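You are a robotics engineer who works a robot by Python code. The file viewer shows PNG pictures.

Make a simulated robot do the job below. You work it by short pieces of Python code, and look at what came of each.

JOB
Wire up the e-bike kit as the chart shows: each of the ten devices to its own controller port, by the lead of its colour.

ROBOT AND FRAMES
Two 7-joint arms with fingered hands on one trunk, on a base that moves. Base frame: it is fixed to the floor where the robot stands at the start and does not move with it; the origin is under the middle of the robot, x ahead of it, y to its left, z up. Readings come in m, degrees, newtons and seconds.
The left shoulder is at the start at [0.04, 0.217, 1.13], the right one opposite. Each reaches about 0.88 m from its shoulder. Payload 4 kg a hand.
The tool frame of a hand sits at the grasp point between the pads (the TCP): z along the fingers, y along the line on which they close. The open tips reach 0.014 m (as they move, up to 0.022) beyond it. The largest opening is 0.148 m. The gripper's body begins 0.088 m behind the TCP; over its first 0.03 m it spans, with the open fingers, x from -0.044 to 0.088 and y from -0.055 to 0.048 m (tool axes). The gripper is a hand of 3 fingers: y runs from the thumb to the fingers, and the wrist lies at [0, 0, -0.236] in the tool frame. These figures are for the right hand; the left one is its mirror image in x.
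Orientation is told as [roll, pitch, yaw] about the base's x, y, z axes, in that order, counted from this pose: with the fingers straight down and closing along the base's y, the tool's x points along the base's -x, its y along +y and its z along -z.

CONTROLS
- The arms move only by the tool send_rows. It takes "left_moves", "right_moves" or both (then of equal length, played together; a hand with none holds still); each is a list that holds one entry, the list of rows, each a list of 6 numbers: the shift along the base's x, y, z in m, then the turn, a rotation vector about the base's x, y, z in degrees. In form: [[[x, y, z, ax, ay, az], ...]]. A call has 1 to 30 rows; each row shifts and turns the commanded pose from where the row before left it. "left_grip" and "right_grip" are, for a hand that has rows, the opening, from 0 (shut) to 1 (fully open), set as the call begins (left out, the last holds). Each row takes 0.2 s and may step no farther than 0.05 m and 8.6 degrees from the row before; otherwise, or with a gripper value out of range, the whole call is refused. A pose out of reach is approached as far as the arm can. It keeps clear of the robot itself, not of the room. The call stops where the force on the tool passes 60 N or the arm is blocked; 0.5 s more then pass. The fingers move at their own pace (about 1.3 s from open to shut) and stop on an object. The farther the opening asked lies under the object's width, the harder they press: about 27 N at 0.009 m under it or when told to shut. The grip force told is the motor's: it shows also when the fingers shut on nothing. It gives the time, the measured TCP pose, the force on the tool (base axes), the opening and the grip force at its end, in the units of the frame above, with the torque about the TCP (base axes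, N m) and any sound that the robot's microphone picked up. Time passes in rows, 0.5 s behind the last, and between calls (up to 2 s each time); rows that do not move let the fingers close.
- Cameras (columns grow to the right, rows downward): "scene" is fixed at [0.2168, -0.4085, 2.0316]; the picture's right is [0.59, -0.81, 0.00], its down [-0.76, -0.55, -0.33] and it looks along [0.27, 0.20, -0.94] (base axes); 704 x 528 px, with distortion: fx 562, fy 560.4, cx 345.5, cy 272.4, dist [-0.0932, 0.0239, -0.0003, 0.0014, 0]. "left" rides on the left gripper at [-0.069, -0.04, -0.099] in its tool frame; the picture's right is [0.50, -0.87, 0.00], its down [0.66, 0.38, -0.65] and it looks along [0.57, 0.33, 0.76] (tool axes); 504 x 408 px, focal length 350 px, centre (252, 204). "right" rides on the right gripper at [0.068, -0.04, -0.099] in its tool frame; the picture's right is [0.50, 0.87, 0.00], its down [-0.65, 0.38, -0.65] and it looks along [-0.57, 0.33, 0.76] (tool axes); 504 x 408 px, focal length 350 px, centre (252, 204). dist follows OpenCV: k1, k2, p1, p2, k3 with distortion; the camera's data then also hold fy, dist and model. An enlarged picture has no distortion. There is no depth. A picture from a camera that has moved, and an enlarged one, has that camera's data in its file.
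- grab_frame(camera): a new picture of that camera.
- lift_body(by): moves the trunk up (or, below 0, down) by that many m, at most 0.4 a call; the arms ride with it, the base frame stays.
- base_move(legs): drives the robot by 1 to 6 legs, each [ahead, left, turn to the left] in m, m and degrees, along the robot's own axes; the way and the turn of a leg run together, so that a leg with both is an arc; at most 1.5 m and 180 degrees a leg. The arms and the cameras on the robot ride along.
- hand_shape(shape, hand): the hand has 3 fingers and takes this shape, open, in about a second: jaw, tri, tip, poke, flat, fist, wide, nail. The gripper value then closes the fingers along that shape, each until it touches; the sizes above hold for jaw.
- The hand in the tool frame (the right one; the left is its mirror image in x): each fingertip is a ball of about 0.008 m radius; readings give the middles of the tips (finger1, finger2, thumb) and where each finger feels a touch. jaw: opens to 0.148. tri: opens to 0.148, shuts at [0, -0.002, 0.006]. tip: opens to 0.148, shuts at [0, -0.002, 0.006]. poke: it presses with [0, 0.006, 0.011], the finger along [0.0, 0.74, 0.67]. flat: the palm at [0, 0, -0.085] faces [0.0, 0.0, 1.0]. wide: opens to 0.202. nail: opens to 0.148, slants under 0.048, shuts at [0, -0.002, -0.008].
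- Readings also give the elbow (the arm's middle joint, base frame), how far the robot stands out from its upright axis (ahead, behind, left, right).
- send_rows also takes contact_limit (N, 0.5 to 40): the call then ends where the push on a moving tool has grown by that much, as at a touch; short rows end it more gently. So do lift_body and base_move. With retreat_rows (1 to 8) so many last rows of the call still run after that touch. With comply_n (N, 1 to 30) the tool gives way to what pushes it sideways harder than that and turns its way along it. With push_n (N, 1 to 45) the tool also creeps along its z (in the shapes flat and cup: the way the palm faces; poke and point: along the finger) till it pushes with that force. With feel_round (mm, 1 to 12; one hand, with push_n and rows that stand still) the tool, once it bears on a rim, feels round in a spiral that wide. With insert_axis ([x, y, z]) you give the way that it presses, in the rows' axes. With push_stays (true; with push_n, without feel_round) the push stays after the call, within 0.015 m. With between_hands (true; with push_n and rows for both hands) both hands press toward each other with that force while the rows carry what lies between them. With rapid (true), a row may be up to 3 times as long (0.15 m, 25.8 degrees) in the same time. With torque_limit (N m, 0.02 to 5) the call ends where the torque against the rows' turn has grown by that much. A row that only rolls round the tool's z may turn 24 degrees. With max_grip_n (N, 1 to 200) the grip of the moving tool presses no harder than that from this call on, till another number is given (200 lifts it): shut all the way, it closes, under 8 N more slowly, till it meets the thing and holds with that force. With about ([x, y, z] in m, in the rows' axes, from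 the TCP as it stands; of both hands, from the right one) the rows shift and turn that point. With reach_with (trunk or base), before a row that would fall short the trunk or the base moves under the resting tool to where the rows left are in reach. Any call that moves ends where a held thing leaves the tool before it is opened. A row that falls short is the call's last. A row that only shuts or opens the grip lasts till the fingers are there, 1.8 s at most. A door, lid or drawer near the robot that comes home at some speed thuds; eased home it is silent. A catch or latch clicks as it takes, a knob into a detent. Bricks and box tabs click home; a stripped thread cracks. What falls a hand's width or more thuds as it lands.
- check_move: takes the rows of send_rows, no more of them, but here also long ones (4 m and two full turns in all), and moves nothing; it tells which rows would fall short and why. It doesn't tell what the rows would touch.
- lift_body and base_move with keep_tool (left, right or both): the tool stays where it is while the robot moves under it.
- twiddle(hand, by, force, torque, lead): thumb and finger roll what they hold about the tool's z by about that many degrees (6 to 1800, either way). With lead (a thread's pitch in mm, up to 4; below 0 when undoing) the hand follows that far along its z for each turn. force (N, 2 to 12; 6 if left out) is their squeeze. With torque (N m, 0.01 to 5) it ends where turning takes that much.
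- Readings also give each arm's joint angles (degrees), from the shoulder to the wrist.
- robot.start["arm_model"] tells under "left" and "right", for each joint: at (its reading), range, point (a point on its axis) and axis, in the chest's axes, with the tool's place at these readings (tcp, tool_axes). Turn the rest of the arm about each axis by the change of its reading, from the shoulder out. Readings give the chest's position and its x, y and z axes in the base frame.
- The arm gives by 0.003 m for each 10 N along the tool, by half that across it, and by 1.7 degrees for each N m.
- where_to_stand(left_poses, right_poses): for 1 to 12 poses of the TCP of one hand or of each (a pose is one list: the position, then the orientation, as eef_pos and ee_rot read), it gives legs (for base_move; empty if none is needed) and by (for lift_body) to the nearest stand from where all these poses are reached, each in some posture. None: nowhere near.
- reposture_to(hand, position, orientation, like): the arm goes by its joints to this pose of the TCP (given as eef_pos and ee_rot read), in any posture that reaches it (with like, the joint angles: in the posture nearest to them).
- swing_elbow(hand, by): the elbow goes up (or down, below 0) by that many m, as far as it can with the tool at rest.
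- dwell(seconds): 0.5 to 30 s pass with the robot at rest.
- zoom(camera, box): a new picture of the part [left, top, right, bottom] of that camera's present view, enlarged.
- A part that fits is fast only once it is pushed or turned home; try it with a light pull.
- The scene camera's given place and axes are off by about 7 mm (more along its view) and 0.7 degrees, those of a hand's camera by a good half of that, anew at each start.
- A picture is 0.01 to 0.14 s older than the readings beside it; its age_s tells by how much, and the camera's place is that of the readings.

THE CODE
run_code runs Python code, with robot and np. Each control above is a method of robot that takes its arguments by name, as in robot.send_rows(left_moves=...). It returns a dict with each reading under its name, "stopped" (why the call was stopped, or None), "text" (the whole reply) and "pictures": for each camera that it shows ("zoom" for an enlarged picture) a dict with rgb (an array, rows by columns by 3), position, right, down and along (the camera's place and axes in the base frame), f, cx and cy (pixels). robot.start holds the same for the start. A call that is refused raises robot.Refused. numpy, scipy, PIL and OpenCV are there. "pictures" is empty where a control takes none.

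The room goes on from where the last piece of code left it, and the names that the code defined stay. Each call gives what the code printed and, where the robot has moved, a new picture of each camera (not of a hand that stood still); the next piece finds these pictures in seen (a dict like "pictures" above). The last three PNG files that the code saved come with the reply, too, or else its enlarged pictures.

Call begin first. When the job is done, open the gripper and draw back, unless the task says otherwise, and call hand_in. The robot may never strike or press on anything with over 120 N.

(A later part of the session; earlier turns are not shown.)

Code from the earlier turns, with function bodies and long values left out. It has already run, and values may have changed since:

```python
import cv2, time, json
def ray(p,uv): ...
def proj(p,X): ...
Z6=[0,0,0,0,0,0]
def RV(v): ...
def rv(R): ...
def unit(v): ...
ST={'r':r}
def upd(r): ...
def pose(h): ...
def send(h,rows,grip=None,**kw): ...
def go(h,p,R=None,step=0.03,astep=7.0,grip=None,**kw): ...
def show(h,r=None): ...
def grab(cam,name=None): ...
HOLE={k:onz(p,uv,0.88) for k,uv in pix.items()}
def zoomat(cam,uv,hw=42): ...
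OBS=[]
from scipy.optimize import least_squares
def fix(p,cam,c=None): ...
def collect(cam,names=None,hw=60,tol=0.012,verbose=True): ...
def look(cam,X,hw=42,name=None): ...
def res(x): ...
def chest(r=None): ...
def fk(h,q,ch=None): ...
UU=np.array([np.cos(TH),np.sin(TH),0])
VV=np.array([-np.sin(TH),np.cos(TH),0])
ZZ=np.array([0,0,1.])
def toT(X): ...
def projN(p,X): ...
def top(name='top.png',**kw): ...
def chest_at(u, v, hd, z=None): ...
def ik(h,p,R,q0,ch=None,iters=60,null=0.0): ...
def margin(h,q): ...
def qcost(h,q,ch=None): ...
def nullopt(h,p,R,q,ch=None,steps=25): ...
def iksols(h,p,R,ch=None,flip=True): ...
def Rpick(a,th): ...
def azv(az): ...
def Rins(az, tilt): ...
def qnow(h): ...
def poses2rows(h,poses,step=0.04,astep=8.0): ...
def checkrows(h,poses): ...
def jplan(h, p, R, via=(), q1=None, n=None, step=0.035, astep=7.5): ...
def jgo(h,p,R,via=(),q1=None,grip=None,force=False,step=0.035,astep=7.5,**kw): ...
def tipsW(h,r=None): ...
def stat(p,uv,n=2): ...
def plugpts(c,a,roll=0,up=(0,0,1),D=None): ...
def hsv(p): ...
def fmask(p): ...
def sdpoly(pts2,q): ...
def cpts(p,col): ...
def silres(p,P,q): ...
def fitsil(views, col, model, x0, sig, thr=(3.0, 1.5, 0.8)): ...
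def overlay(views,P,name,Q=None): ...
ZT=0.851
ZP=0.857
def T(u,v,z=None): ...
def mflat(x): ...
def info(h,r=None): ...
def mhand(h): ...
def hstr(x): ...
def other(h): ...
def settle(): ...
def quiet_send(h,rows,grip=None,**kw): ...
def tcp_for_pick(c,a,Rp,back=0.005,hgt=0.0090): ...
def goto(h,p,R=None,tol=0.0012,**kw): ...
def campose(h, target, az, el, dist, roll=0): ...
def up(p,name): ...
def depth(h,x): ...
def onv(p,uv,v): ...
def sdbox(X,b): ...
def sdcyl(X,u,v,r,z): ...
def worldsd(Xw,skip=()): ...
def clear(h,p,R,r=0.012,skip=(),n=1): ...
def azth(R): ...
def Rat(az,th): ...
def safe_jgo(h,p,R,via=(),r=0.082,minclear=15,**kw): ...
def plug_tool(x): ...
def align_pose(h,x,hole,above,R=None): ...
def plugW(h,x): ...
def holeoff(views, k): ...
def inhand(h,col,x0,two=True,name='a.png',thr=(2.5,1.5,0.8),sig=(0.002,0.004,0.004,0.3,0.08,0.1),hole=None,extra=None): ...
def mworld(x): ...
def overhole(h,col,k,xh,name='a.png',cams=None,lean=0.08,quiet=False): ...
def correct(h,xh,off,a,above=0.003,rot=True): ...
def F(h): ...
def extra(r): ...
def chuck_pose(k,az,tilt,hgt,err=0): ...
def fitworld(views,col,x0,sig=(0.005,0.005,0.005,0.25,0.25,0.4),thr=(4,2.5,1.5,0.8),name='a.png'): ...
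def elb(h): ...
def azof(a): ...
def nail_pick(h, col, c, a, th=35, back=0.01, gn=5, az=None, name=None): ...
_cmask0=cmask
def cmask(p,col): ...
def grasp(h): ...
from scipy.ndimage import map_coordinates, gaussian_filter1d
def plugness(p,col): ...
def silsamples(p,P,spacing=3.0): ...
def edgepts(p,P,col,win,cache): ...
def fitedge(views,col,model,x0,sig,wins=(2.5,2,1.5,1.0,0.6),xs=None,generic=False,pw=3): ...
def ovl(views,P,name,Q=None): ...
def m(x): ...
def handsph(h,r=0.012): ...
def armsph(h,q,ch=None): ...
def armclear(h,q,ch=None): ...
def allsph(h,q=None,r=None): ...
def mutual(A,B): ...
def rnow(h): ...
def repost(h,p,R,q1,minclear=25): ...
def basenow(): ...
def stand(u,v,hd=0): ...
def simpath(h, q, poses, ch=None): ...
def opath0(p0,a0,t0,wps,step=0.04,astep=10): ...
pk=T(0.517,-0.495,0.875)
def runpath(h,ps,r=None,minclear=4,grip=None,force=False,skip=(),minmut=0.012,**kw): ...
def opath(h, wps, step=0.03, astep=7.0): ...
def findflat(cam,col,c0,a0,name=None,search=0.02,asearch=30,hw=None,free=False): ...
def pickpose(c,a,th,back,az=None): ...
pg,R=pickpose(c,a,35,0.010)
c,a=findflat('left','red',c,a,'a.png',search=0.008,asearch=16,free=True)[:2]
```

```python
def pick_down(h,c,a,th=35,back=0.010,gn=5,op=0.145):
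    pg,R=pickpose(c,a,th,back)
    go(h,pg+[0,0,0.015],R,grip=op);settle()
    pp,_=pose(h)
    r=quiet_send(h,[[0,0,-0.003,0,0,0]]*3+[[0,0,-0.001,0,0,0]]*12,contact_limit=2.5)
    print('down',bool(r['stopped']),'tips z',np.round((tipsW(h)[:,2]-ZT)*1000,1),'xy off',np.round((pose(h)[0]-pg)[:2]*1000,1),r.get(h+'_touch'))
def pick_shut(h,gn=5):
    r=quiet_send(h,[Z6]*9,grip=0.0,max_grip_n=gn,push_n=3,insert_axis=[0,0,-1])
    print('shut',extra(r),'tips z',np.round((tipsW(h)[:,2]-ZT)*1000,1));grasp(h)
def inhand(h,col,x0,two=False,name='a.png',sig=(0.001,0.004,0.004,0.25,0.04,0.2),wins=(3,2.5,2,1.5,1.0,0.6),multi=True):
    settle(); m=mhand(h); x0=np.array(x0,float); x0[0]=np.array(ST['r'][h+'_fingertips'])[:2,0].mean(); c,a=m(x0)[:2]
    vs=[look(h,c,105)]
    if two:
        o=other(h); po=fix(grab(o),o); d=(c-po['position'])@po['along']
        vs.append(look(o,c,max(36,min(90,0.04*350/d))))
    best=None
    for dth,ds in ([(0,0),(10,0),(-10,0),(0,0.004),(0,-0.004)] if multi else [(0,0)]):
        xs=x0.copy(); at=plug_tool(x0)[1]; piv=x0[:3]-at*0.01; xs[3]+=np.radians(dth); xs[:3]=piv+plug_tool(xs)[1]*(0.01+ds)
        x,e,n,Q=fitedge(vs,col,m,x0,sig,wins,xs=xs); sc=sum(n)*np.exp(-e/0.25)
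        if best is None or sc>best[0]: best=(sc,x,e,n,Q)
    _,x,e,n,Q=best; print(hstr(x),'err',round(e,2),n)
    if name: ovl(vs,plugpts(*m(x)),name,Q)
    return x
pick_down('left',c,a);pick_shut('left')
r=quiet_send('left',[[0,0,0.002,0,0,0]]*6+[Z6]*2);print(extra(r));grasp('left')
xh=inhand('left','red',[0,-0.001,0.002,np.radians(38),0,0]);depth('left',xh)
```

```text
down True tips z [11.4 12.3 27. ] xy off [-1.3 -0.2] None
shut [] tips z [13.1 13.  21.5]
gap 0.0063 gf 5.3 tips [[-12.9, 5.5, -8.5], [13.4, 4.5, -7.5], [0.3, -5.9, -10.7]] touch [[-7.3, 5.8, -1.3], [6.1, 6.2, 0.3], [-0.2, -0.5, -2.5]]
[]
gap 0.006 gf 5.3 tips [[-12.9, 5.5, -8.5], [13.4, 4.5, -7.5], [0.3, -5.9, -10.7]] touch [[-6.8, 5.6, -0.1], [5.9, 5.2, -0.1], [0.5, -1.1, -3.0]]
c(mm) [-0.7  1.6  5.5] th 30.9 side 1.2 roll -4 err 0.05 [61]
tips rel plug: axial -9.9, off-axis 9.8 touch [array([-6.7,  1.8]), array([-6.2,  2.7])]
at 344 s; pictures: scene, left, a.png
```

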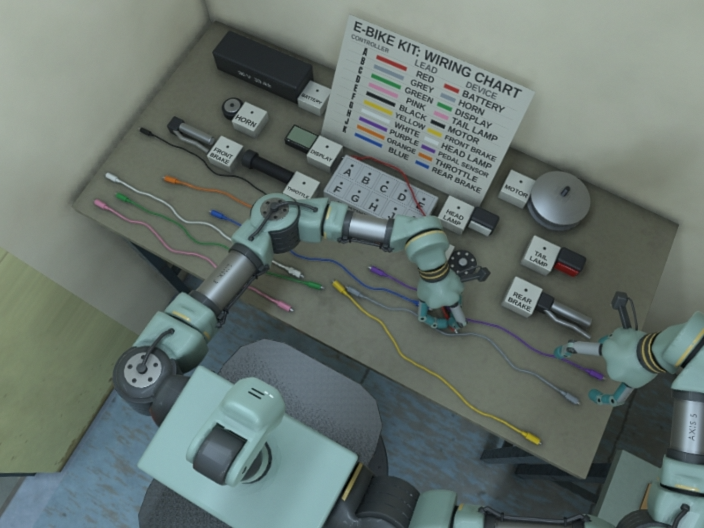

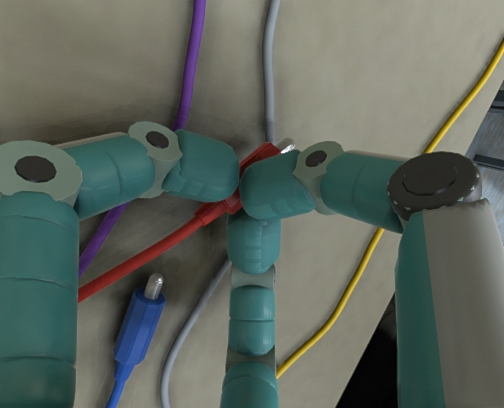

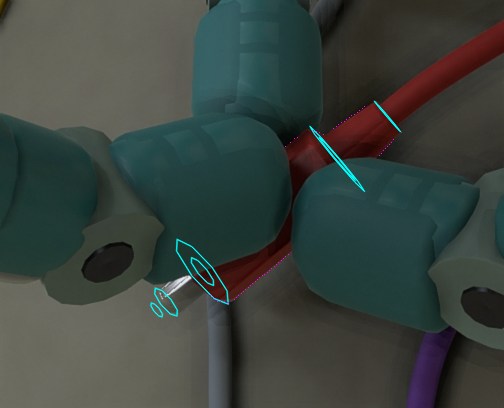

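```python
r=quiet_send('left',[Z6]*3,grip=0.0,max_grip_n=8);grasp('left')
ps=opath('left',[(T(0.54,-0.47,0.95),-110,40),(T(0.62,-0.33,1.05),-100,45),(T(0.70,-0.24,1.2),-40,70)],step=0.02,astep=5)
print(runpath('left',ps));grasp('left');print(F('left'))
ps=opath('left',[(T(0.745,-0.19,1.36),-40,82)],step=0.012,astep=5)
print(runpath('left',ps,contact_limit=3));grasp('left');print(F('left'));show('left')
```

```text
gap 0.0048 gf 8.0 tips [[-12.6, 1.9, -8.8], [13.4, 4.5, -7.5], [0.3, -5.0, -11.0]] touch [[-6.4, 4.4, -0.1], [6.1, 6.0, 1.0], [0.0, 1.3, -3.7]]
True
gap 0.0044 gf 7.8 tips [[-13.6, 3.3, -7.4], [12.9, 4.7, -7.4], [0.6, -4.6, -12.0]] touch [[-6.0, 3.9, 0.2], [6.5, 6.2, 1.4], [0.0, 0.6, -4.0]]
[ 0.136 -0.11   0.01 ]
STOPPED stopped in row 8 (left hand): the held thing left the tool; the commanded pose is now the measured one
False
gap 0.0 gf 5.5 tips [[-6.4, 5.4, -6.6], [9.2, 3.3, -5.7], [0.6, -6.3, -7.7]] touch []
[0.1547 0.3822 0.2   ]
left pos [0.7442, -0.1143, 1.2723] rot [-75.3, -0.1, 57.9] F [0.1, 0.4, 0.2] gap 0.0 gf 5.5 q [96.7, 39.5, -59.9, 97.2, -123.8, 61.3, 7.5] elb [0.3916, 0.1769, 1.1794]
at 356 s; pictures: scene, left
```

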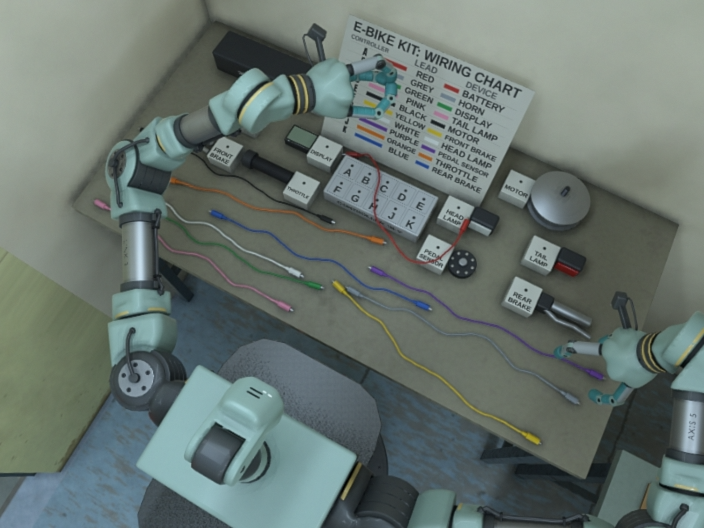

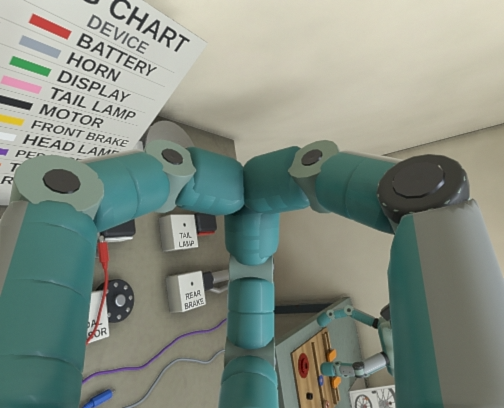

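```python
LOG=['red plug toppled out of port A into gap behind controller (fell ~4 cm)','yellow plug sprang 8 cm from a 2 cm height; green plug nudged','red plug slipped and fell ~0.4 m onto head lamp box']
quiet_send('left',[Z6]*3,grip=0.5)
print(runpath('left',opath('left',[(T(0.58,-0.1,1.15),-40,50),(T(0.50,0.06,1.08),-20,20)])));show('left')
def checkscene():
    n0=len(OBS);collect('scene',hw=58,tol=0.006,verbose=False);out=[]
    for o in OBS[n0:]:
        z=fix(o['z'],o['cam']);oo,d=ray(z,o['uv']);w=HOLE[o['k']]-oo;out.append((o['k'],round(float(np.linalg.norm(oo+d*(w@d)-HOLE[o['k']]))*1000,1)))
    del OBS[n0:];print(out)
checkscene()
top(ur=(0.33,0.9),vr=(-0.62,0.02),res=0.0007);
```

```text
True
left pos [0.4873, 0.1292, 1.0813] rot [-20.0, 0.0, 78.2] F [-0.18, 0.13, -0.04] gap 0.0728 gf 0.1 q [109.2, 74.2, -77.1, 117.0, -120.1, 119.8, -15.0] elb [0.1976, 0.2865, 1.1747]
[('K', 0.1), ('J', 0.1), ('G', 0.0), ('F', 0.0), ('E', 0.1), ('D', 0.1), ('C', 0.0), ('B', 0.1), ('A', 0.1), ('pedal', 0.1), ('head', 0.1), ('throttle', 0.1), ('display', 0.1), ('motor', 0.1), ('tail', 0.1), ('rear', 0.1), ('battery', 0.1), ('front', 0.2), ('horn', 0.1)]
at 361 s; pictures: scene, left, top.png
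```

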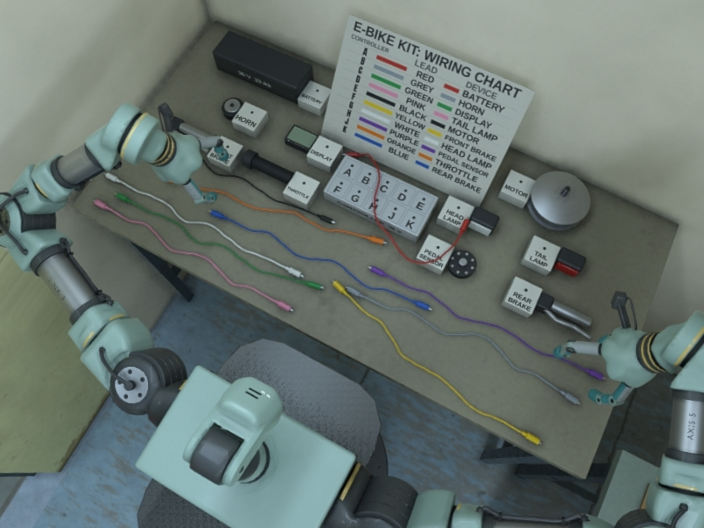

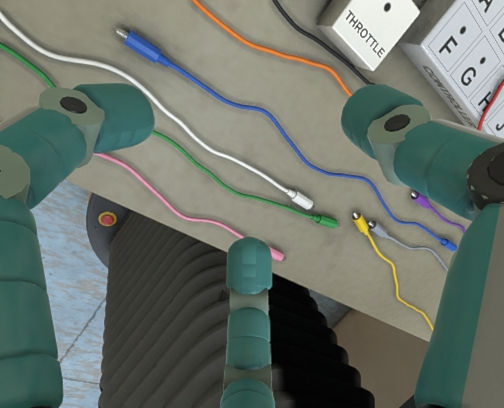

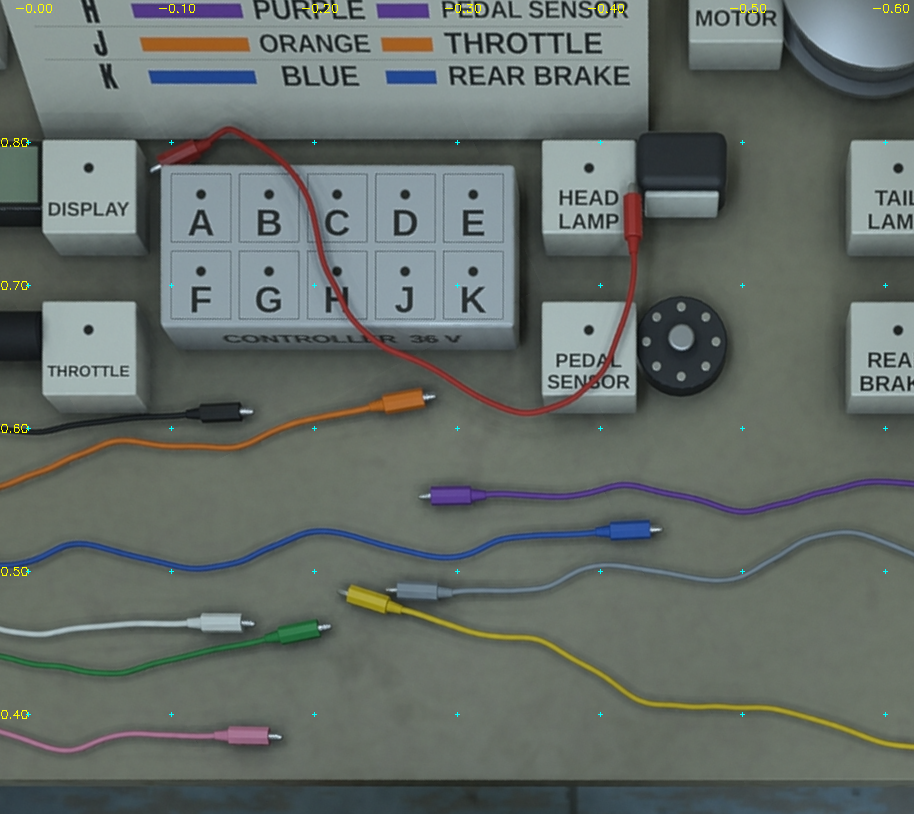

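```python
def carve(views,col,ur,vr,zr,res=0.0015):
    g=np.stack(np.meshgrid(np.arange(*ur,res),np.arange(*vr,res),np.arange(*zr,res),indexing='ij'),-1).reshape(-1,3)
    X=g[:,:1]*UU+g[:,1:2]*VV+g[:,2:]*ZZ; k=np.ones(len(X),bool)
    for p in views:
        m=cv2.dilate(_cmask0(p,col),np.ones((3,3),np.uint8)); H,W=m.shape; uv=projN(p,X[k])[0].astype(int)
        ok=(uv[:,0]>=0)&(uv[:,0]<W)&(uv[:,1]>=0)&(uv[:,1]<H); kk=np.zeros(ok.shape,bool); kk[ok]=m[uv[ok,1],uv[ok,0]]>0; k[np.where(k)[0]]=kk
    return g[k]
sz=look('scene',T(0.76,-0.16,0.89),60)
print(runpath('left',opath('left',[(T(0.62,-0.06,1.0),5,5)])));show('left')
lz=look('left',T(0.76,-0.16,0.89),130);up(lz,'a.png')
g=carve([sz,lz],'red',(0.68,0.84),(-0.24,-0.07),(0.85,0.95))
for v in np.arange(-0.09,-0.215,-0.01):
    k=np.abs(g[:,1]-v)<0.002
    if k.any(): print(round(v,3),g[k].mean(0),g[k].std(0),k.sum())
```

```text
True
left pos [0.621, 0.0245, 1.0001] rot [-5.0, 0.1, 103.0] F [0.2, 0.21, -0.14] gap 0.0728 gf 0.1 q [100.0, 42.6, -85.5, 92.9, -127.7, 120.9, 14.7] elb [0.3807, 0.1902, 1.1798]
-0.1 [ 0.7732 -0.101   0.8784] [0.003  0.0011 0.0059] 142
-0.11 [ 0.7821 -0.1102  0.8632] [0.0041 0.0007 0.0079] 174
-0.12 [ 0.7883 -0.1196  0.8552] [0.0023 0.0012 0.0037] 74
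-0.13 [ 0.7362 -0.1306  0.9452] [0.0019 0.0012 0.0025] 25
-0.14 [ 0.7427 -0.1398  0.9347] [0.002  0.0006 0.0032] 10
-0.18 [ 0.7699 -0.1804  0.888 ] [0.0021 0.0011 0.0032] 34
-0.21 [ 0.7079 -0.2112  0.8981] [0.0032 0.0006 0.0019] 41
at 364 s; pictures: scene, left, a.png
```

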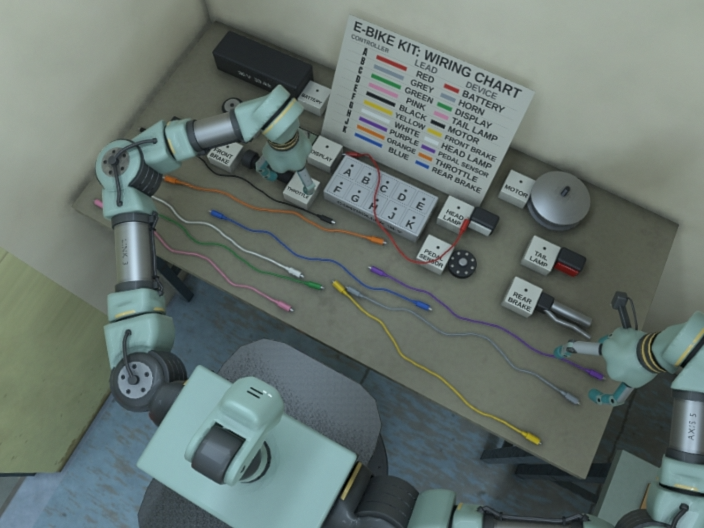

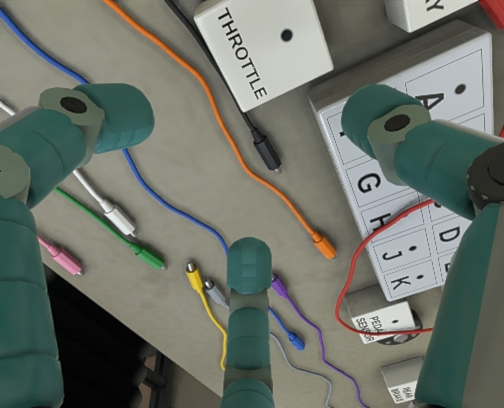

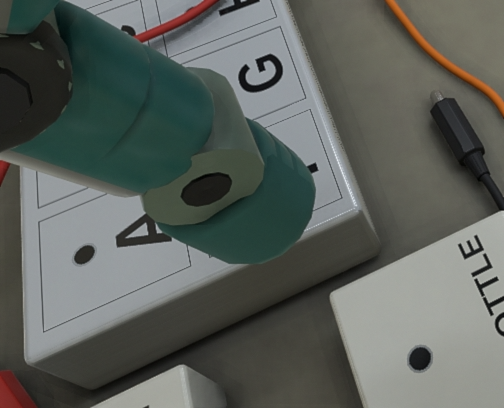

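```python
quiet_send('left',[Z6]*3,grip=1.0)
print(runpath('left',opath('left',[(T(0.69,-0.07,1.0),60,-10)])));show('left')
lz=look('left',T(0.76,-0.16,0.89),130);up(lz,'a.png')
g=carve([sz,lz],'red',(0.66,0.84),(-0.26,-0.07),(0.85,0.92))
for v in np.arange(-0.09,-0.25,-0.01):
    k=np.abs(g[:,1]-v)<0.002
    if k.any(): print(round(v,3),g[k].mean(0),g[k].std(0),k.sum())
```

```text
True
left pos [0.6941, 0.0275, 1.0009] rot [10.3, -0.3, 157.6] F [0.03, 0.1, -0.05] gap 0.148 gf 0.0 q [98.0, 28.1, -84.0, 51.9, -126.5, 129.0, 40.2] elb [0.4371, 0.117, 1.1787]
-0.1 [ 0.7804 -0.1003  0.8669] [0.0058 0.0007 0.0095] 264
-0.11 [ 0.7855 -0.11    0.8634] [0.0055 0.0012 0.0089] 514
-0.12 [ 0.7914 -0.1204  0.8611] [0.0044 0.0012 0.0083] 372
-0.13 [ 0.7875 -0.1302  0.8761] [0.0146 0.0007 0.0258] 152
-0.14 [ 0.7831 -0.1401  0.8884] [0.0147 0.0012 0.0202] 442
-0.15 [ 0.7978 -0.1504  0.8683] [0.0053 0.0012 0.0093] 176
-0.16 [ 0.7883 -0.1602  0.8771] [0.004  0.0007 0.006 ] 91
-0.17 [ 0.7809 -0.17    0.8821] [0.0042 0.0012 0.0062] 148
-0.18 [ 0.7717 -0.1798  0.8877] [0.0035 0.0007 0.0051] 83
-0.19 [ 0.7615 -0.1902  0.8926] [0.0031 0.0007 0.0037] 64
-0.2 [ 0.7469 -0.2     0.8971] [0.0038 0.0012 0.0026] 76
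-0.21 [ 0.7206 -0.2098  0.8982] [0.0066 0.0007 0.0018] 108
-0.22 [ 0.6857 -0.2195  0.8946] [0.004  0.0012 0.002 ] 89
-0.23 [ 0.6713 -0.2288  0.8914] [0.0014 0.0006 0.0018] 18
at 368 s; pictures: scene, left, a.png
```

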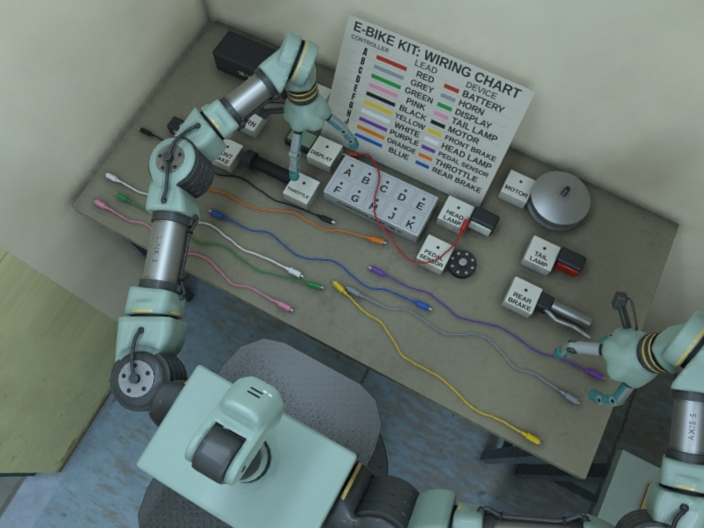

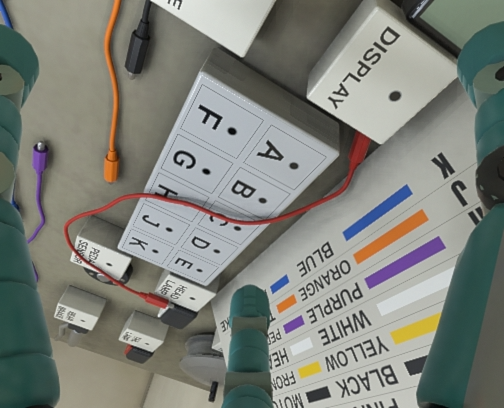

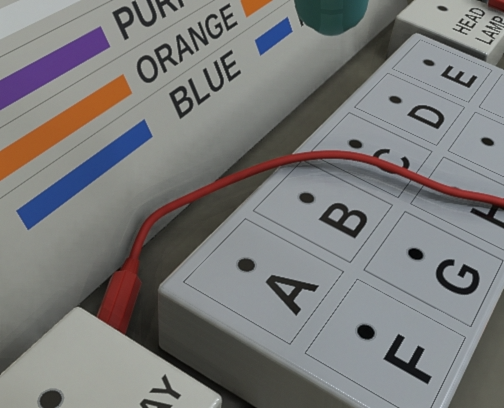

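```python
SURF=[ZT]
def findflat(cam,col,c0,a0,name=None,search=0.02,asearch=30,hw=None,free=False):
    ZP=SURF[0]+0.006; c0=np.r_[c0[:2],ZP]
    p0=fix(grab(cam),cam); d=(c0-p0['position'])@p0['along']
    hw=hw or max(42 if cam!='scene' else 58,min(150,(0.030+search*0.7)*p0['f']/d))
    z=fix(zoomat(cam,proj(p0,c0),hw),cam); m=cmask(z,col).astype(np.float32); f=fmask(z)
    sc=cv2.GaussianBlur(np.where(m>0,1.0,np.where(f>0,0.25,0)).astype(np.float32),(0,0),1.5)
    an0=np.arctan2(a0[1],a0[0]); best=None; H,W=m.shape
    loc=[(s,t,1) for s in np.arange(-0.012,0.0121,0.003) for t in (-0.004,0,0.004)]+[(s,0,1) for s in (-0.017,-0.02,-0.023)]
    loc+=[(s,t,-0.6) for s in np.arange(-0.012,0.0121,0.004) for t in (-0.010,0.010)]+[(0.019,t,-1) for t in (-0.005,0,0.005)]+[(s,t,-1) for s in (-0.019,-0.023) for t in (-0.0065,0.0065)]
    loc=np.array(loc); g=np.arange(-search,search+1e-6,0.001); G=np.stack(np.meshgrid(g,g),-1).reshape(-1,2)+c0[:2]
    for an in an0+np.radians(np.arange(-asearch,asearch+1,4)):
        off=loc[:,:1]*[np.cos(an),np.sin(an)]+loc[:,1:2]*[-np.sin(an),np.cos(an)]
        X=np.concatenate([G[:,None,:]+off[None],np.full((len(G),len(loc),1),ZP)],-1)
        uv=projN(z,X)[0].astype(int); ok=(uv[...,0]>=0)&(uv[...,0]<W)&(uv[...,1]>=0)&(uv[...,1]<H)
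        v=np.where(ok,sc[np.clip(uv[...,1],0,H-1),np.clip(uv[...,0],0,W-1)],0.25)@loc[:,2]
        i=v.argmax()
        if best is None or v[i]>best[0]: best=(v[i],np.r_[G[i],an])
    def mf(x):
        pit=x[3]; a=np.array([np.cos(x[2])*np.cos(pit),np.sin(x[2])*np.cos(pit),-np.sin(pit)])
        return np.r_[x[:2],ZP+0.0138*np.sqrt(np.sin(pit)**2+1e-5)+0.0005*np.sin(4*x[4])**2],a,np.degrees(x[4]),(0,0,1),None
    x,e,n,Q=fitedge([z],col,mf,np.r_[best[1],0.01 if free else 0,0],[0.006,0.006,0.2,0.15 if free else 0.004,0.3],wins=(2,1.5,1.0,0.6))
    c,a,ro=mf(x)[:3]
    print(col,'score %.0f/30'%best[0],'T',toT(c)[:2],'ang %.1f pitch %.1f roll %.0f'%((np.degrees(x[2])-8),np.degrees(x[3]),ro),'err %.2f'%e,n,'moved',np.round((c-c0)[:2]*1000,1))
    if name: ovl([z],plugpts(c,a,ro),name,Q)
    ST['pitch']=x[3]; ST['flatview']=z; ST['roll']=ro
    return c,unit([a[0],a[1],0]),best[0],e,n[0]
def pickpose(c,a,th,back,az=None):
    R=Rat(azof(a) if az is None else az,th); return np.r_[c[:2],SURF[0]+0.009]-a*back-R@np.array([0,0.007,-0.008]),R
def pick_down(h,c,a,th=35,back=0.010,op=0.145):
    pg,R=pickpose(c,a,th,back)
    go(h,pg+[0,0,0.015],R,grip=op);settle()
    r=quiet_send(h,[[0,0,-0.003,0,0,0]]*3+[[0,0,-0.001,0,0,0]]*8,contact_limit=2.5)
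    tz=(tipsW(h)[:,2]-SURF[0])*1000
    print('down',bool(r['stopped']),'tips z',tz.round(1),'xy off',np.round((pose(h)[0]-pg)[:2]*1000,1),r.get(h+'_touch')); return tz
def pick_shut(h,gn=5,push=True):
    kw=dict(push_n=3,insert_axis=[0,0,-1]) if push else {}
    r=quiet_send(h,[Z6]*9,grip=0.0,max_grip_n=gn,**kw)
    print('shut',extra(r),'tips z',np.round((tipsW(h)[:,2]-SURF[0])*1000,1));grasp(h)
stand(0.095,-0.30)
SURF[0]=0.885
c,a=findflat('scene','red',T(0.728,-0.42,0.891),UU,None,search=0.012)[:2]
quiet_send('right',[Z6]*3,grip=0.28)
pg,R=pickpose(c,a,35,0.010)
print(runpath('right',opath('right',[(T(0.62,-0.52,1.02),40,25),(pg+[0,0,0.05],azof(a),35),(pg+[0,0,0.022],azof(a),35)])));show('right')
c,a=findflat('right','red',c,a,'a.png',search=0.008,asearch=16,free=True)[:2]
up(look('left',c,42),'b.png')
```

```text
base [ 0.093 -0.303 -0.5  ]
red score 30/30 T [ 0.7273 -0.4233] ang 1.3 pitch 0.0 roll -2 err 0.06 [59] moved [-0.2 -3.3]
True
right pos [0.7774, -0.3182, 0.9133] rot [-35.0, -0.1, 99.4] F [0.06, 0.21, 0.11] gap 0.0399 gf 0.1 q [98.5, 28.9, -105.7, 100.3, -142.6, 79.3, 56.7] elb [0.549, -0.5996, 1.1692]
red score 30/30 T [ 0.727 -0.423] ang 1.3 pitch -0.2 roll -5 err 0.07 [161] moved [-0.4  0.2]
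at 379 s; pictures: scene, right, left, a.png, b.png
```

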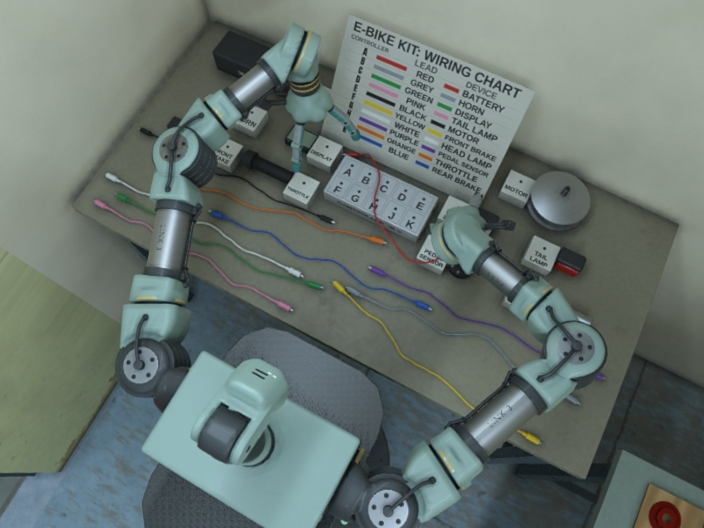

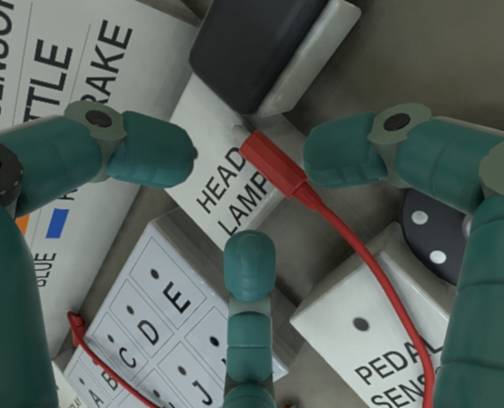

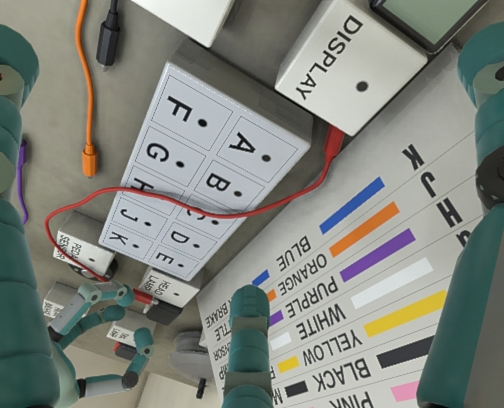

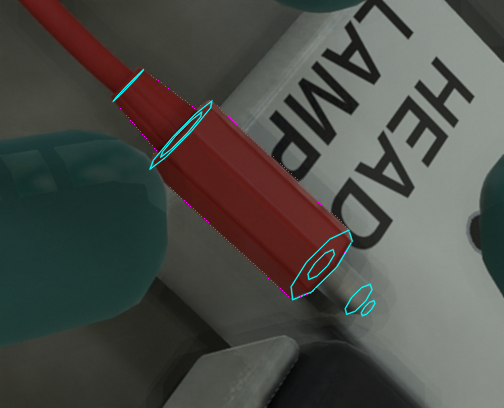

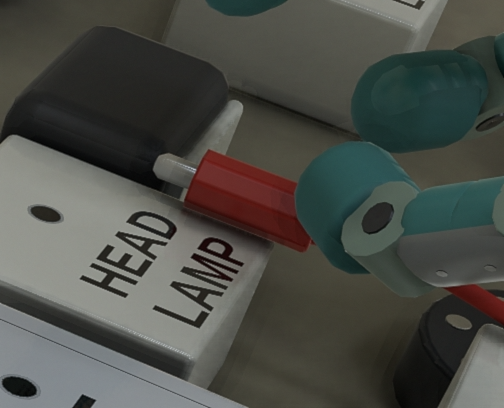

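```python
pg,R=pickpose(c,a,45,0.012); print(clear('right',pg,R,0.018,n=3))
go('right',pg+[0,0,0.015],R,grip=0.145);settle()
c,a=findflat('right','red',c,a,None,search=0.004,asearch=8,free=True)[:2]
pg,R=pickpose(c,a,45,0.012)
d=pg-pose('right')[0]
r=quiet_send('right',[[float(v) for v in np.r_[d/8,0,0,0]]]*8,contact_limit=2.0);print(r['stopped']);settle();print((tipsW('right')[:,2]-0.885)*1000)
pick_shut('right',5,push=False)
r=quiet_send('right',[[0,0,0.002,0,0,0]]*6+[Z6]*2);print(extra(r));grasp('right')
xr=inhand('right','red',[0,-0.001,0.002,np.radians(47),0,0]);depth('right',xr)
r=quiet_send('right',[Z6]*5,grip=0.0,max_grip_n=11);grasp('right')
xr=inhand('right','red',xr,name='b.png');depth('right',xr)
```

```text
[(2.0, 'head', 'f2_0'), (5.4, 'pedal', 'f2_2'), (7.2, 'head_g', 'f1_0')]
red score 22/30 T [ 0.7269 -0.423 ] ang 0.6 pitch -0.8 roll -21 err 0.06 [124] moved [-0.1  0. ]
None
[ 8.1378  6.9352 27.7279]
shut [] tips z [ 9.4  9.7 20.8]
gap 0.0087 gf 5.4 tips [[12.3, 6.3, -8.0], [-12.2, 6.0, -8.2], [-0.3, -8.8, -9.1]] touch [[6.0, 7.3, -2.3], [-5.6, 6.8, -3.1], [2.0, -4.2, -2.8]]
[]
gap 0.0077 gf 4.4 tips [[10.4, 6.2, -9.3], [-12.2, 6.0, -8.2], [0.1, -9.5, -8.0]] touch [[4.4, 5.8, -3.3], [-5.7, 6.3, -3.1], [0.3, -5.8, 0.0]]
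c(mm) [ 0.7 -2.1 11.4] th 68.9 side 2.1 roll -1 err 0.13 [40]
tips rel plug: axial -21.7, off-axis -0.4 touch [array([-15.6,  -1.4]), array([-16. ,  -0.6])]
gap 0.0077 gf 10.7 tips [[10.4, 6.2, -9.3], [-12.2, 6.0, -8.2], [-0.7, -10.5, -9.8]] touch [[4.5, 5.2, -1.3], [-6.0, 6.0, -2.8], [0.3, -3.3, -1.4]]
c(mm) [-0.2 -2.1 12.5] th 71.1 side 3.1 roll -9 err 0.1 [46]
tips rel plug: axial -22.8, off-axis -0.9 touch [array([-17. ,  -3.5]), array([-16.4,  -3.2])]
at 390 s; pictures: scene, right, a.png, b.png
```

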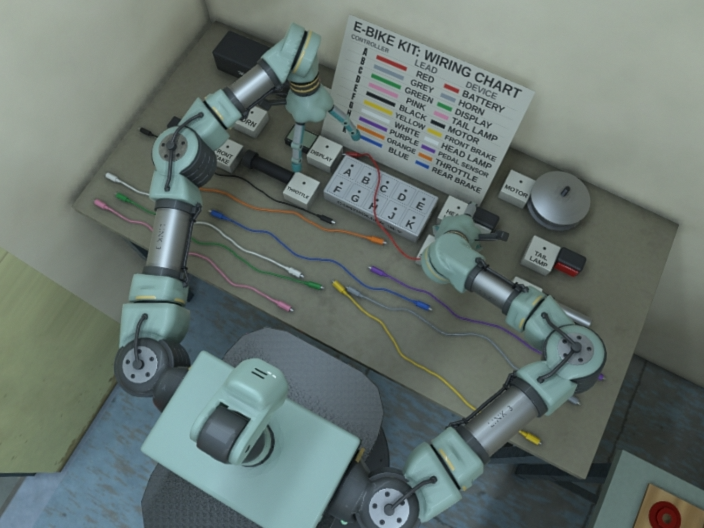

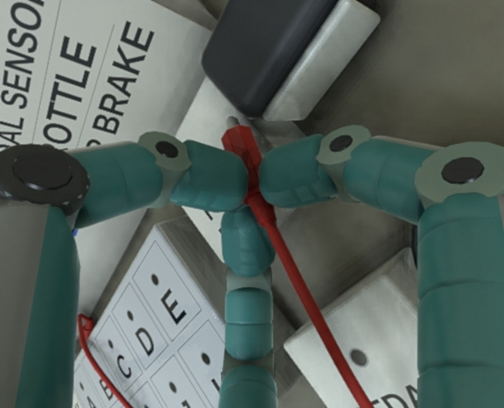

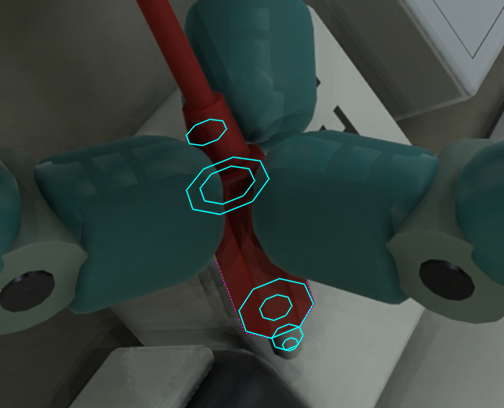

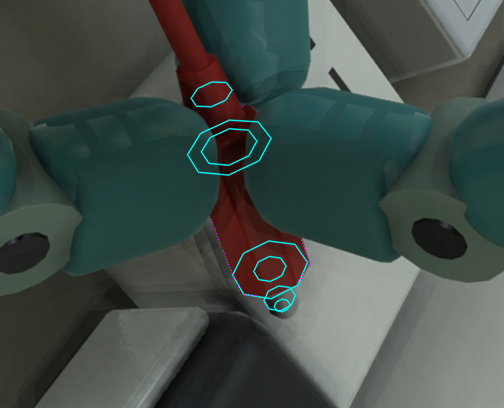

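```python
from scipy.optimize import differential_evolution
def regionfit(views,col,model,x0,sig,span=2.0,pw=0.02,iters=35,ds=3):
    x0=np.array(x0,float); sig=np.array(sig,float); pre=[]
    for p in views:
        pl=plugness(p,col); m=(cmask(p,col)>0) if pl is None else (pl>0.6)
        f=cv2.dilate(fmask(p),np.ones((5,5),np.uint8))>0
        if 'occ' in p: f|=p['occ']
        w=np.where(m,1.0,np.where(f,0.12,-1.0)).astype(np.float32)
        w=cv2.resize(w,None,fx=1/ds,fy=1/ds,interpolation=cv2.INTER_AREA); s=p['f']/((model(x0)[0]-p['position'])@p['along'])/1000/ds
        pre.append((w,s))
    def cost(d):
        P=plugpts(*model(x0+d*sig)); tot=0
        for p,(w,s) in zip(views,pre):
            im=np.zeros(w.shape,np.uint8)
            for ks,val in ((('front','back'),1),(('boot0','boot1'),1),(('pin1','tip'),0)):
                if val==0: continue
                uv=(projN(p,np.vstack([P[k] for k in ks]))[0]/ds-0.5)*16
                cv2.fillConvexPoly(im,cv2.convexHull(np.clip(uv,-20000,20000).astype(np.int32)),val,8,4)
            tot+=float((w*im).sum()-0.12*im.sum())/s**2
        return -tot/100+pw*(d**2).sum()
    so=differential_evolution(cost,[(-span,span)]*len(x0),popsize=6,maxiter=iters,tol=0,seed=1,polish=False,x0=np.zeros(len(x0)),mutation=(0.4,0.8),recombination=0.9)
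    return x0+so.x*sig
def edgepts(p,P,col,win,cache):
    if 'pl' not in cache:
        cache['pl']=plugness(p,col); cache['f']=fmask(p).astype(np.float32)
        cache['log']=np.log(cv2.GaussianBlur(p['rgb'].astype(np.float32),(0,0),0.8)+12)
    q,n=silsamples(p,P); H,W=cache['f'].shape; w=int(np.ceil(win))+5; s=np.arange(-w,w+1)
    X=q[:,None,:]+n[:,None,:]*s[None,:,None]-0.5; co=[X[...,1],X[...,0]]
    inb=((X[...,0]>1)&(X[...,0]<W-2)&(X[...,1]>1)&(X[...,1]<H-2)).all(1)
    fm=map_coordinates(cache['f'],co,order=0,mode='nearest')
    if cache['pl'] is not None:
        pr=map_coordinates(cache['pl'],co,order=1,mode='nearest'); g=-gaussian_filter1d(pr,1.2,axis=1,order=1); thr=0.045
    else:
        d=[gaussian_filter1d(map_coordinates(cache['log'][...,c],co,order=1,mode='nearest'),1.2,axis=1,order=1) for c in range(3)]; lum=sum(d)/3; br=d[2]-d[0]
        g={'black':lum-1.0*br,'white':-lum*0.8-2*br,'grey':np.abs(lum)*0.4-3*br}[col] if not cache.get('generic') else np.sqrt(lum**2+9*br**2)
        g=np.maximum(g,-4*(d[0]-d[1])*0.5)
        thr=0.02; pr=None
    gw=g*np.exp(-0.5*(s/(win*1.2))**2)*(np.abs(s)<=win); i=gw.argmax(1); k=np.arange(len(q))
    gm,g0,gp=g[k,i-1],g[k,i],g[k,i+1]; ok=inb&(g0>thr)&(g0>=gm)&(g0>=gp)
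    adj=(fm[k,np.clip(i+5,0,2*w)]+fm[k,np.clip(i+3,0,2*w)])>0
    ok&=fm[k,np.clip(i-3,0,2*w)]==0
    if pr is not None: ok&=(pr[k,np.clip(i-3,0,2*w)]>0.45)&(pr[k,np.clip(i+4,0,2*w)]<0.7)
    sub=np.clip(0.5*(gm-gp)/np.minimum(gm-2*g0+gp,-1e-6),-0.5,0.5)
    return np.c_[q+n*(s[i]+sub)[:,None],adj][ok]
def fitedge(views,col,model,x0,sig,wins=(2.5,2,1.5,1.0,0.6),xs=None,generic=False,pw=3):
    x0=np.array(x0,float); x=x0.copy() if xs is None else np.array(xs,float); sig=np.array(sig); caches=[{'generic':generic} for _ in views]
    for wmm in wins:
        m_=model(x); P=plugpts(*m_); sc=[p['f']/((m_[0]-p['position'])@p['along'])/1000 for p in views]
        Q=[edgepts(p,P,col,max(2.5,wmm*s),ca) for p,s,ca in zip(views,sc,caches)]
        adj=np.concatenate([q[:,2] for q in Q]+[np.zeros(1)])>0
        def raw(xx):
            P=plugpts(*model(xx)); return np.concatenate([(silres(p,P,q[:,:2])-0.5)/s for p,q,s in zip(views,Q,sc) if len(q)]+[np.zeros(1)])
        def res(d):
            e=raw(x0+d*sig)/0.2; r_=np.sign(e)*np.sqrt(2*np.log1p(e*e/2))
            return np.r_[np.where(adj&(e<0),0.25*r_,r_),d*pw]
        so=least_squares(res,(x-x0)/sig,max_nfev=25,x_scale=1.0); x=x0+so.x*sig
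    e=raw(x); good=np.abs(e)<0.2; ST['good']=int(good.sum())
    return x,float(np.abs(e[~adj]).mean()),[int((q[:,2]==0).sum()) for q in Q],Q
def inhand(h,col,x0,two=False,name='a.png',sig=(0.001,0.004,0.005,0.25,0.05,0.3),region=True):
    settle(); m=mhand(h); x0=np.array(x0,float); x0[0]=np.array(ST['r'][h+'_fingertips'])[:2,0].mean(); c,a=m(x0)[:2]
    vs=[look(h,c,105)]
    if two:
        o=other(h); po=fix(grab(o),o); d=(c-po['position'])@po['along']
        vs.append(look(o,c,max(30,min(90,0.04*350/d))))
    xs=regionfit(vs,col,m,x0,sig) if region else x0
    x,e,n,Q=fitedge(vs,col,m,x0,sig,(1.5,1.0,0.6),xs=xs); print(hstr(x),'err',round(e,2),n,'good',ST['good'])
    ST['vs']=vs
    if name: ovl(vs,plugpts(*m(x)),name,Q)
    return x
r=quiet_send('right',[[0,0,0.004,0,0,0]]*5+[Z6]*2);print(extra(r));grasp('right')
t=time.time()
xr=inhand('right','red',[0,0,0.007,np.radians(70),0,0],name='a.png');depth('right',xr);print(time.time()-t)
xr2=inhand('right','red',xr,two=True,name='b.png',sig=(0.002,0.004,0.005,0.25,0.1,0.3));depth('right',xr2)
```

```text
[]
gap 0.0077 gf 10.3 tips [[10.4, 6.2, -9.3], [-11.6, 5.8, -8.6], [-0.7, -10.5, -9.8]] touch [[6.5, 4.9, -2.3], [-6.2, 4.1, -2.4], [0.1, -4.1, -1.5]]
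c(mm) [-0.  -1.   7.7] th 76.0 side 3.3 roll -0 err 0.09 [41] good 44
tips rel plug: axial -17.9, off-axis -2.8 touch [array([-10.3,  -3. ]), array([-10.9,  -3.5])]
3.183154582977295
c(mm) [ 0.  -0.7  6.8] th 73.8 side 5.9 roll 1 err 0.08 [38, 64] good 121
tips rel plug: axial -17.0, off-axis -2.1 touch [array([-9.8, -3.1]), array([-10.1,  -2.9])]
at 392 s; pictures: scene, right, a.png, b.png
```

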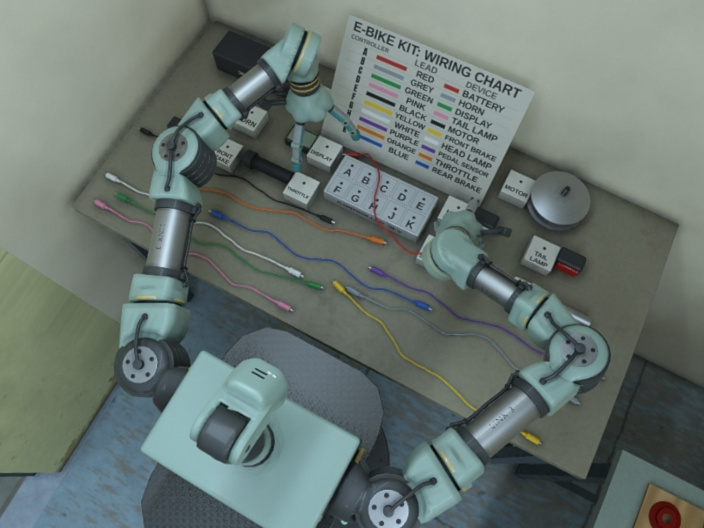

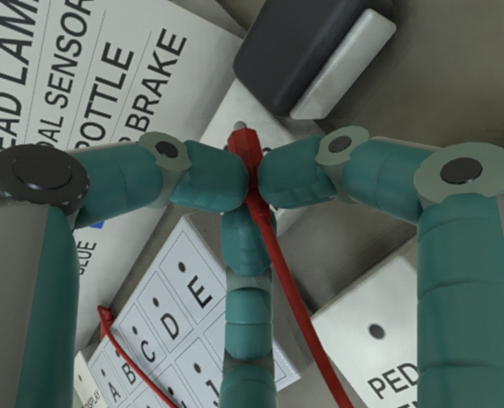

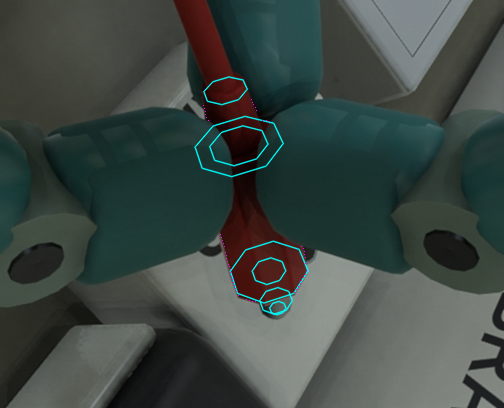

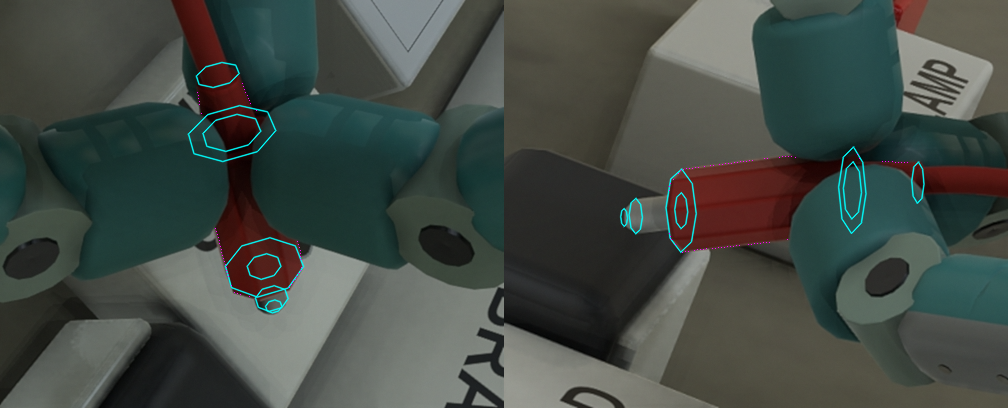

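```python
SURF[0]=ZT
print(runpath('right',opath('right',[(T(0.70,-0.42,0.94),0,35)]),minclear=3));grasp('right')
lz=look('left',T(0.75,-0.2,0.89),150);up(lz,'a.png')
pr=fix(grab('right'),'right')
sz=look('scene',T(0.74,-0.2,0.89),70)
g=carve([sz,lz],'red',(0.62,0.82),(-0.30,-0.14),(0.875,0.93))
for u in np.arange(0.79,0.62,-0.012):
    k=np.abs(g[:,0]-u)<0.002
    if k.any(): print(round(u,3),g[k].mean(0),g[k].std(0),k.sum())
```

```text
True
gap 0.0075 gf 11.2 tips [[10.4, 6.2, -9.3], [-11.3, 6.0, -9.6], [0.0, -9.9, -8.3]] touch [[5.1, 4.0, -2.1], [-5.8, 4.1, -1.4], [-0.1, -4.9, -1.9]]
0.79 [ 0.7902 -0.1512  0.8805] [0.0007 0.0063 0.0035] 142
0.778 [ 0.7783 -0.1642  0.8891] [0.0007 0.0119 0.0067] 176
0.766 [ 0.7663 -0.1711  0.8993] [0.0007 0.0191 0.0105] 137
0.754 [ 0.7544 -0.1733  0.9094] [0.0007 0.0252 0.0153] 78
0.742 [ 0.7423 -0.2031  0.8991] [0.0007 0.0018 0.0022] 31
0.73 [ 0.7302 -0.2092  0.899 ] [0.0007 0.0016 0.0022] 30
0.718 [ 0.7182 -0.213   0.8975] [0.0007 0.0012 0.0022] 26
0.706 [ 0.7062 -0.2163  0.8952] [0.0007 0.0013 0.002 ] 26
0.694 [ 0.6942 -0.2208  0.8931] [0.0007 0.0015 0.0022] 27
0.682 [ 0.6823 -0.2263  0.8939] [0.0007 0.0017 0.0024] 31
0.67 [ 0.6703 -0.2324  0.8942] [0.0007 0.0017 0.0023] 28
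0.658 [ 0.6582 -0.2409  0.8939] [0.0007 0.0024 0.0033] 50
0.646 [ 0.6462 -0.2617  0.8898] [0.0007 0.0099 0.0096] 265
0.634 [ 0.6347 -0.2779  0.8987] [0.0006 0.0065 0.0042] 116
at 394 s; pictures: scene, right, a.png
```

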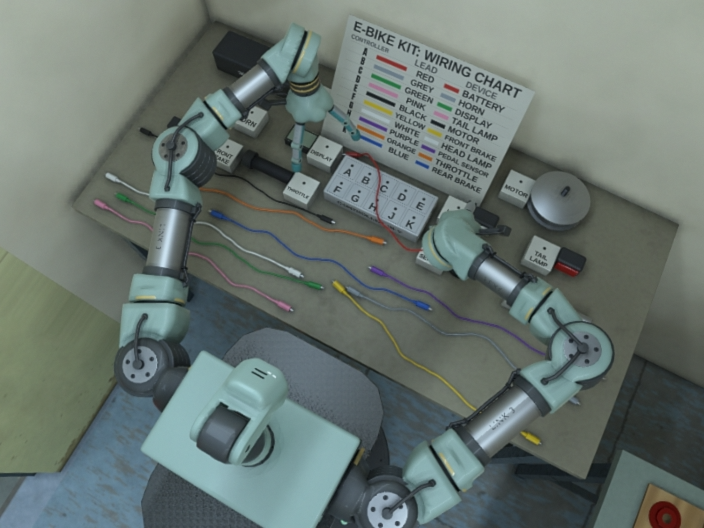

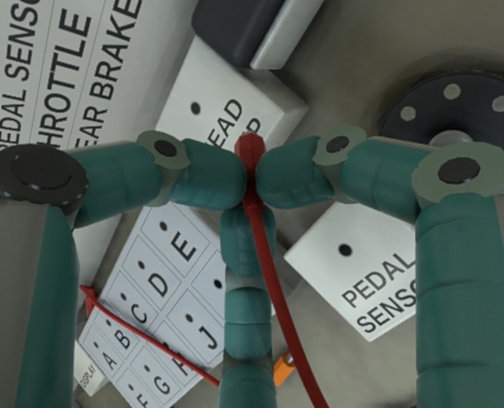

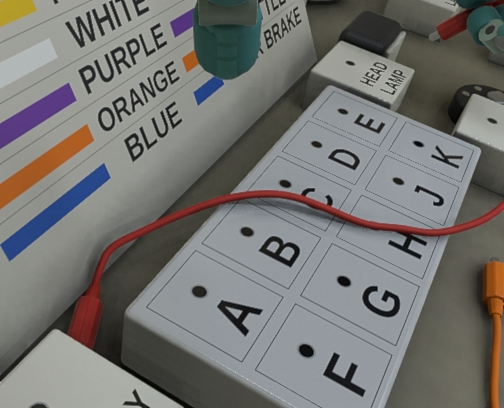

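```python
quiet_send('left',[Z6]*4,grip=0.2)
R=Rat(115,0); pc=T(0.733,-0.2075,0.899)
pg=np.r_[pc[:2],0.8925]-R@np.array([0,-0.001,0])
print(runpath('left',opath('left',[(pg+[0,0,0.05],115,0),(pg+[0,0,0.012],115,0)])));show('left')
r=quiet_send('left',[[0,0,-0.002,0,0,0]]*7,contact_limit=2.0);print(r['stopped']);print((tipsW('left')[:,2]-0.891)*1000)
quiet_send('left',[[0,0,0.0005,0,0,0]])
up(look('left',pc,110),'a.png')
r=quiet_send('left',[Z6]*9,grip=0.0,max_grip_n=7);print(extra(r));grasp('left')
r=quiet_send('left',[[0,0,0.004,0,0,0]]*5+[Z6]*2);print(extra(r));grasp('left')
up(look('left',pose('left')[0],110),'b.png')
```

```text
True
left pos [0.7551, -0.1068, 0.9067] rot [-0.3, 0.2, -147.1] F [-0.28, -0.2, -0.05] gap 0.0296 gf 0.0 q [86.2, 10.1, -75.9, 52.0, -143.4, 121.5, 114.3] elb [0.5019, 0.0191, 1.1117]
None
[7.5681 7.8101 8.5201]
[]
gap 0.0 gf 7.4 tips [[-5.2, 3.1, -6.2], [6.4, 4.2, -7.5], [-0.1, -9.1, -9.1]] touch []
[]
gap 0.0 gf 6.7 tips [[-5.2, 3.1, -6.2], [6.4, 4.2, -7.5], [-0.1, -9.1, -9.1]] touch []
at 408 s; pictures: scene, left, a.png, b.png
```

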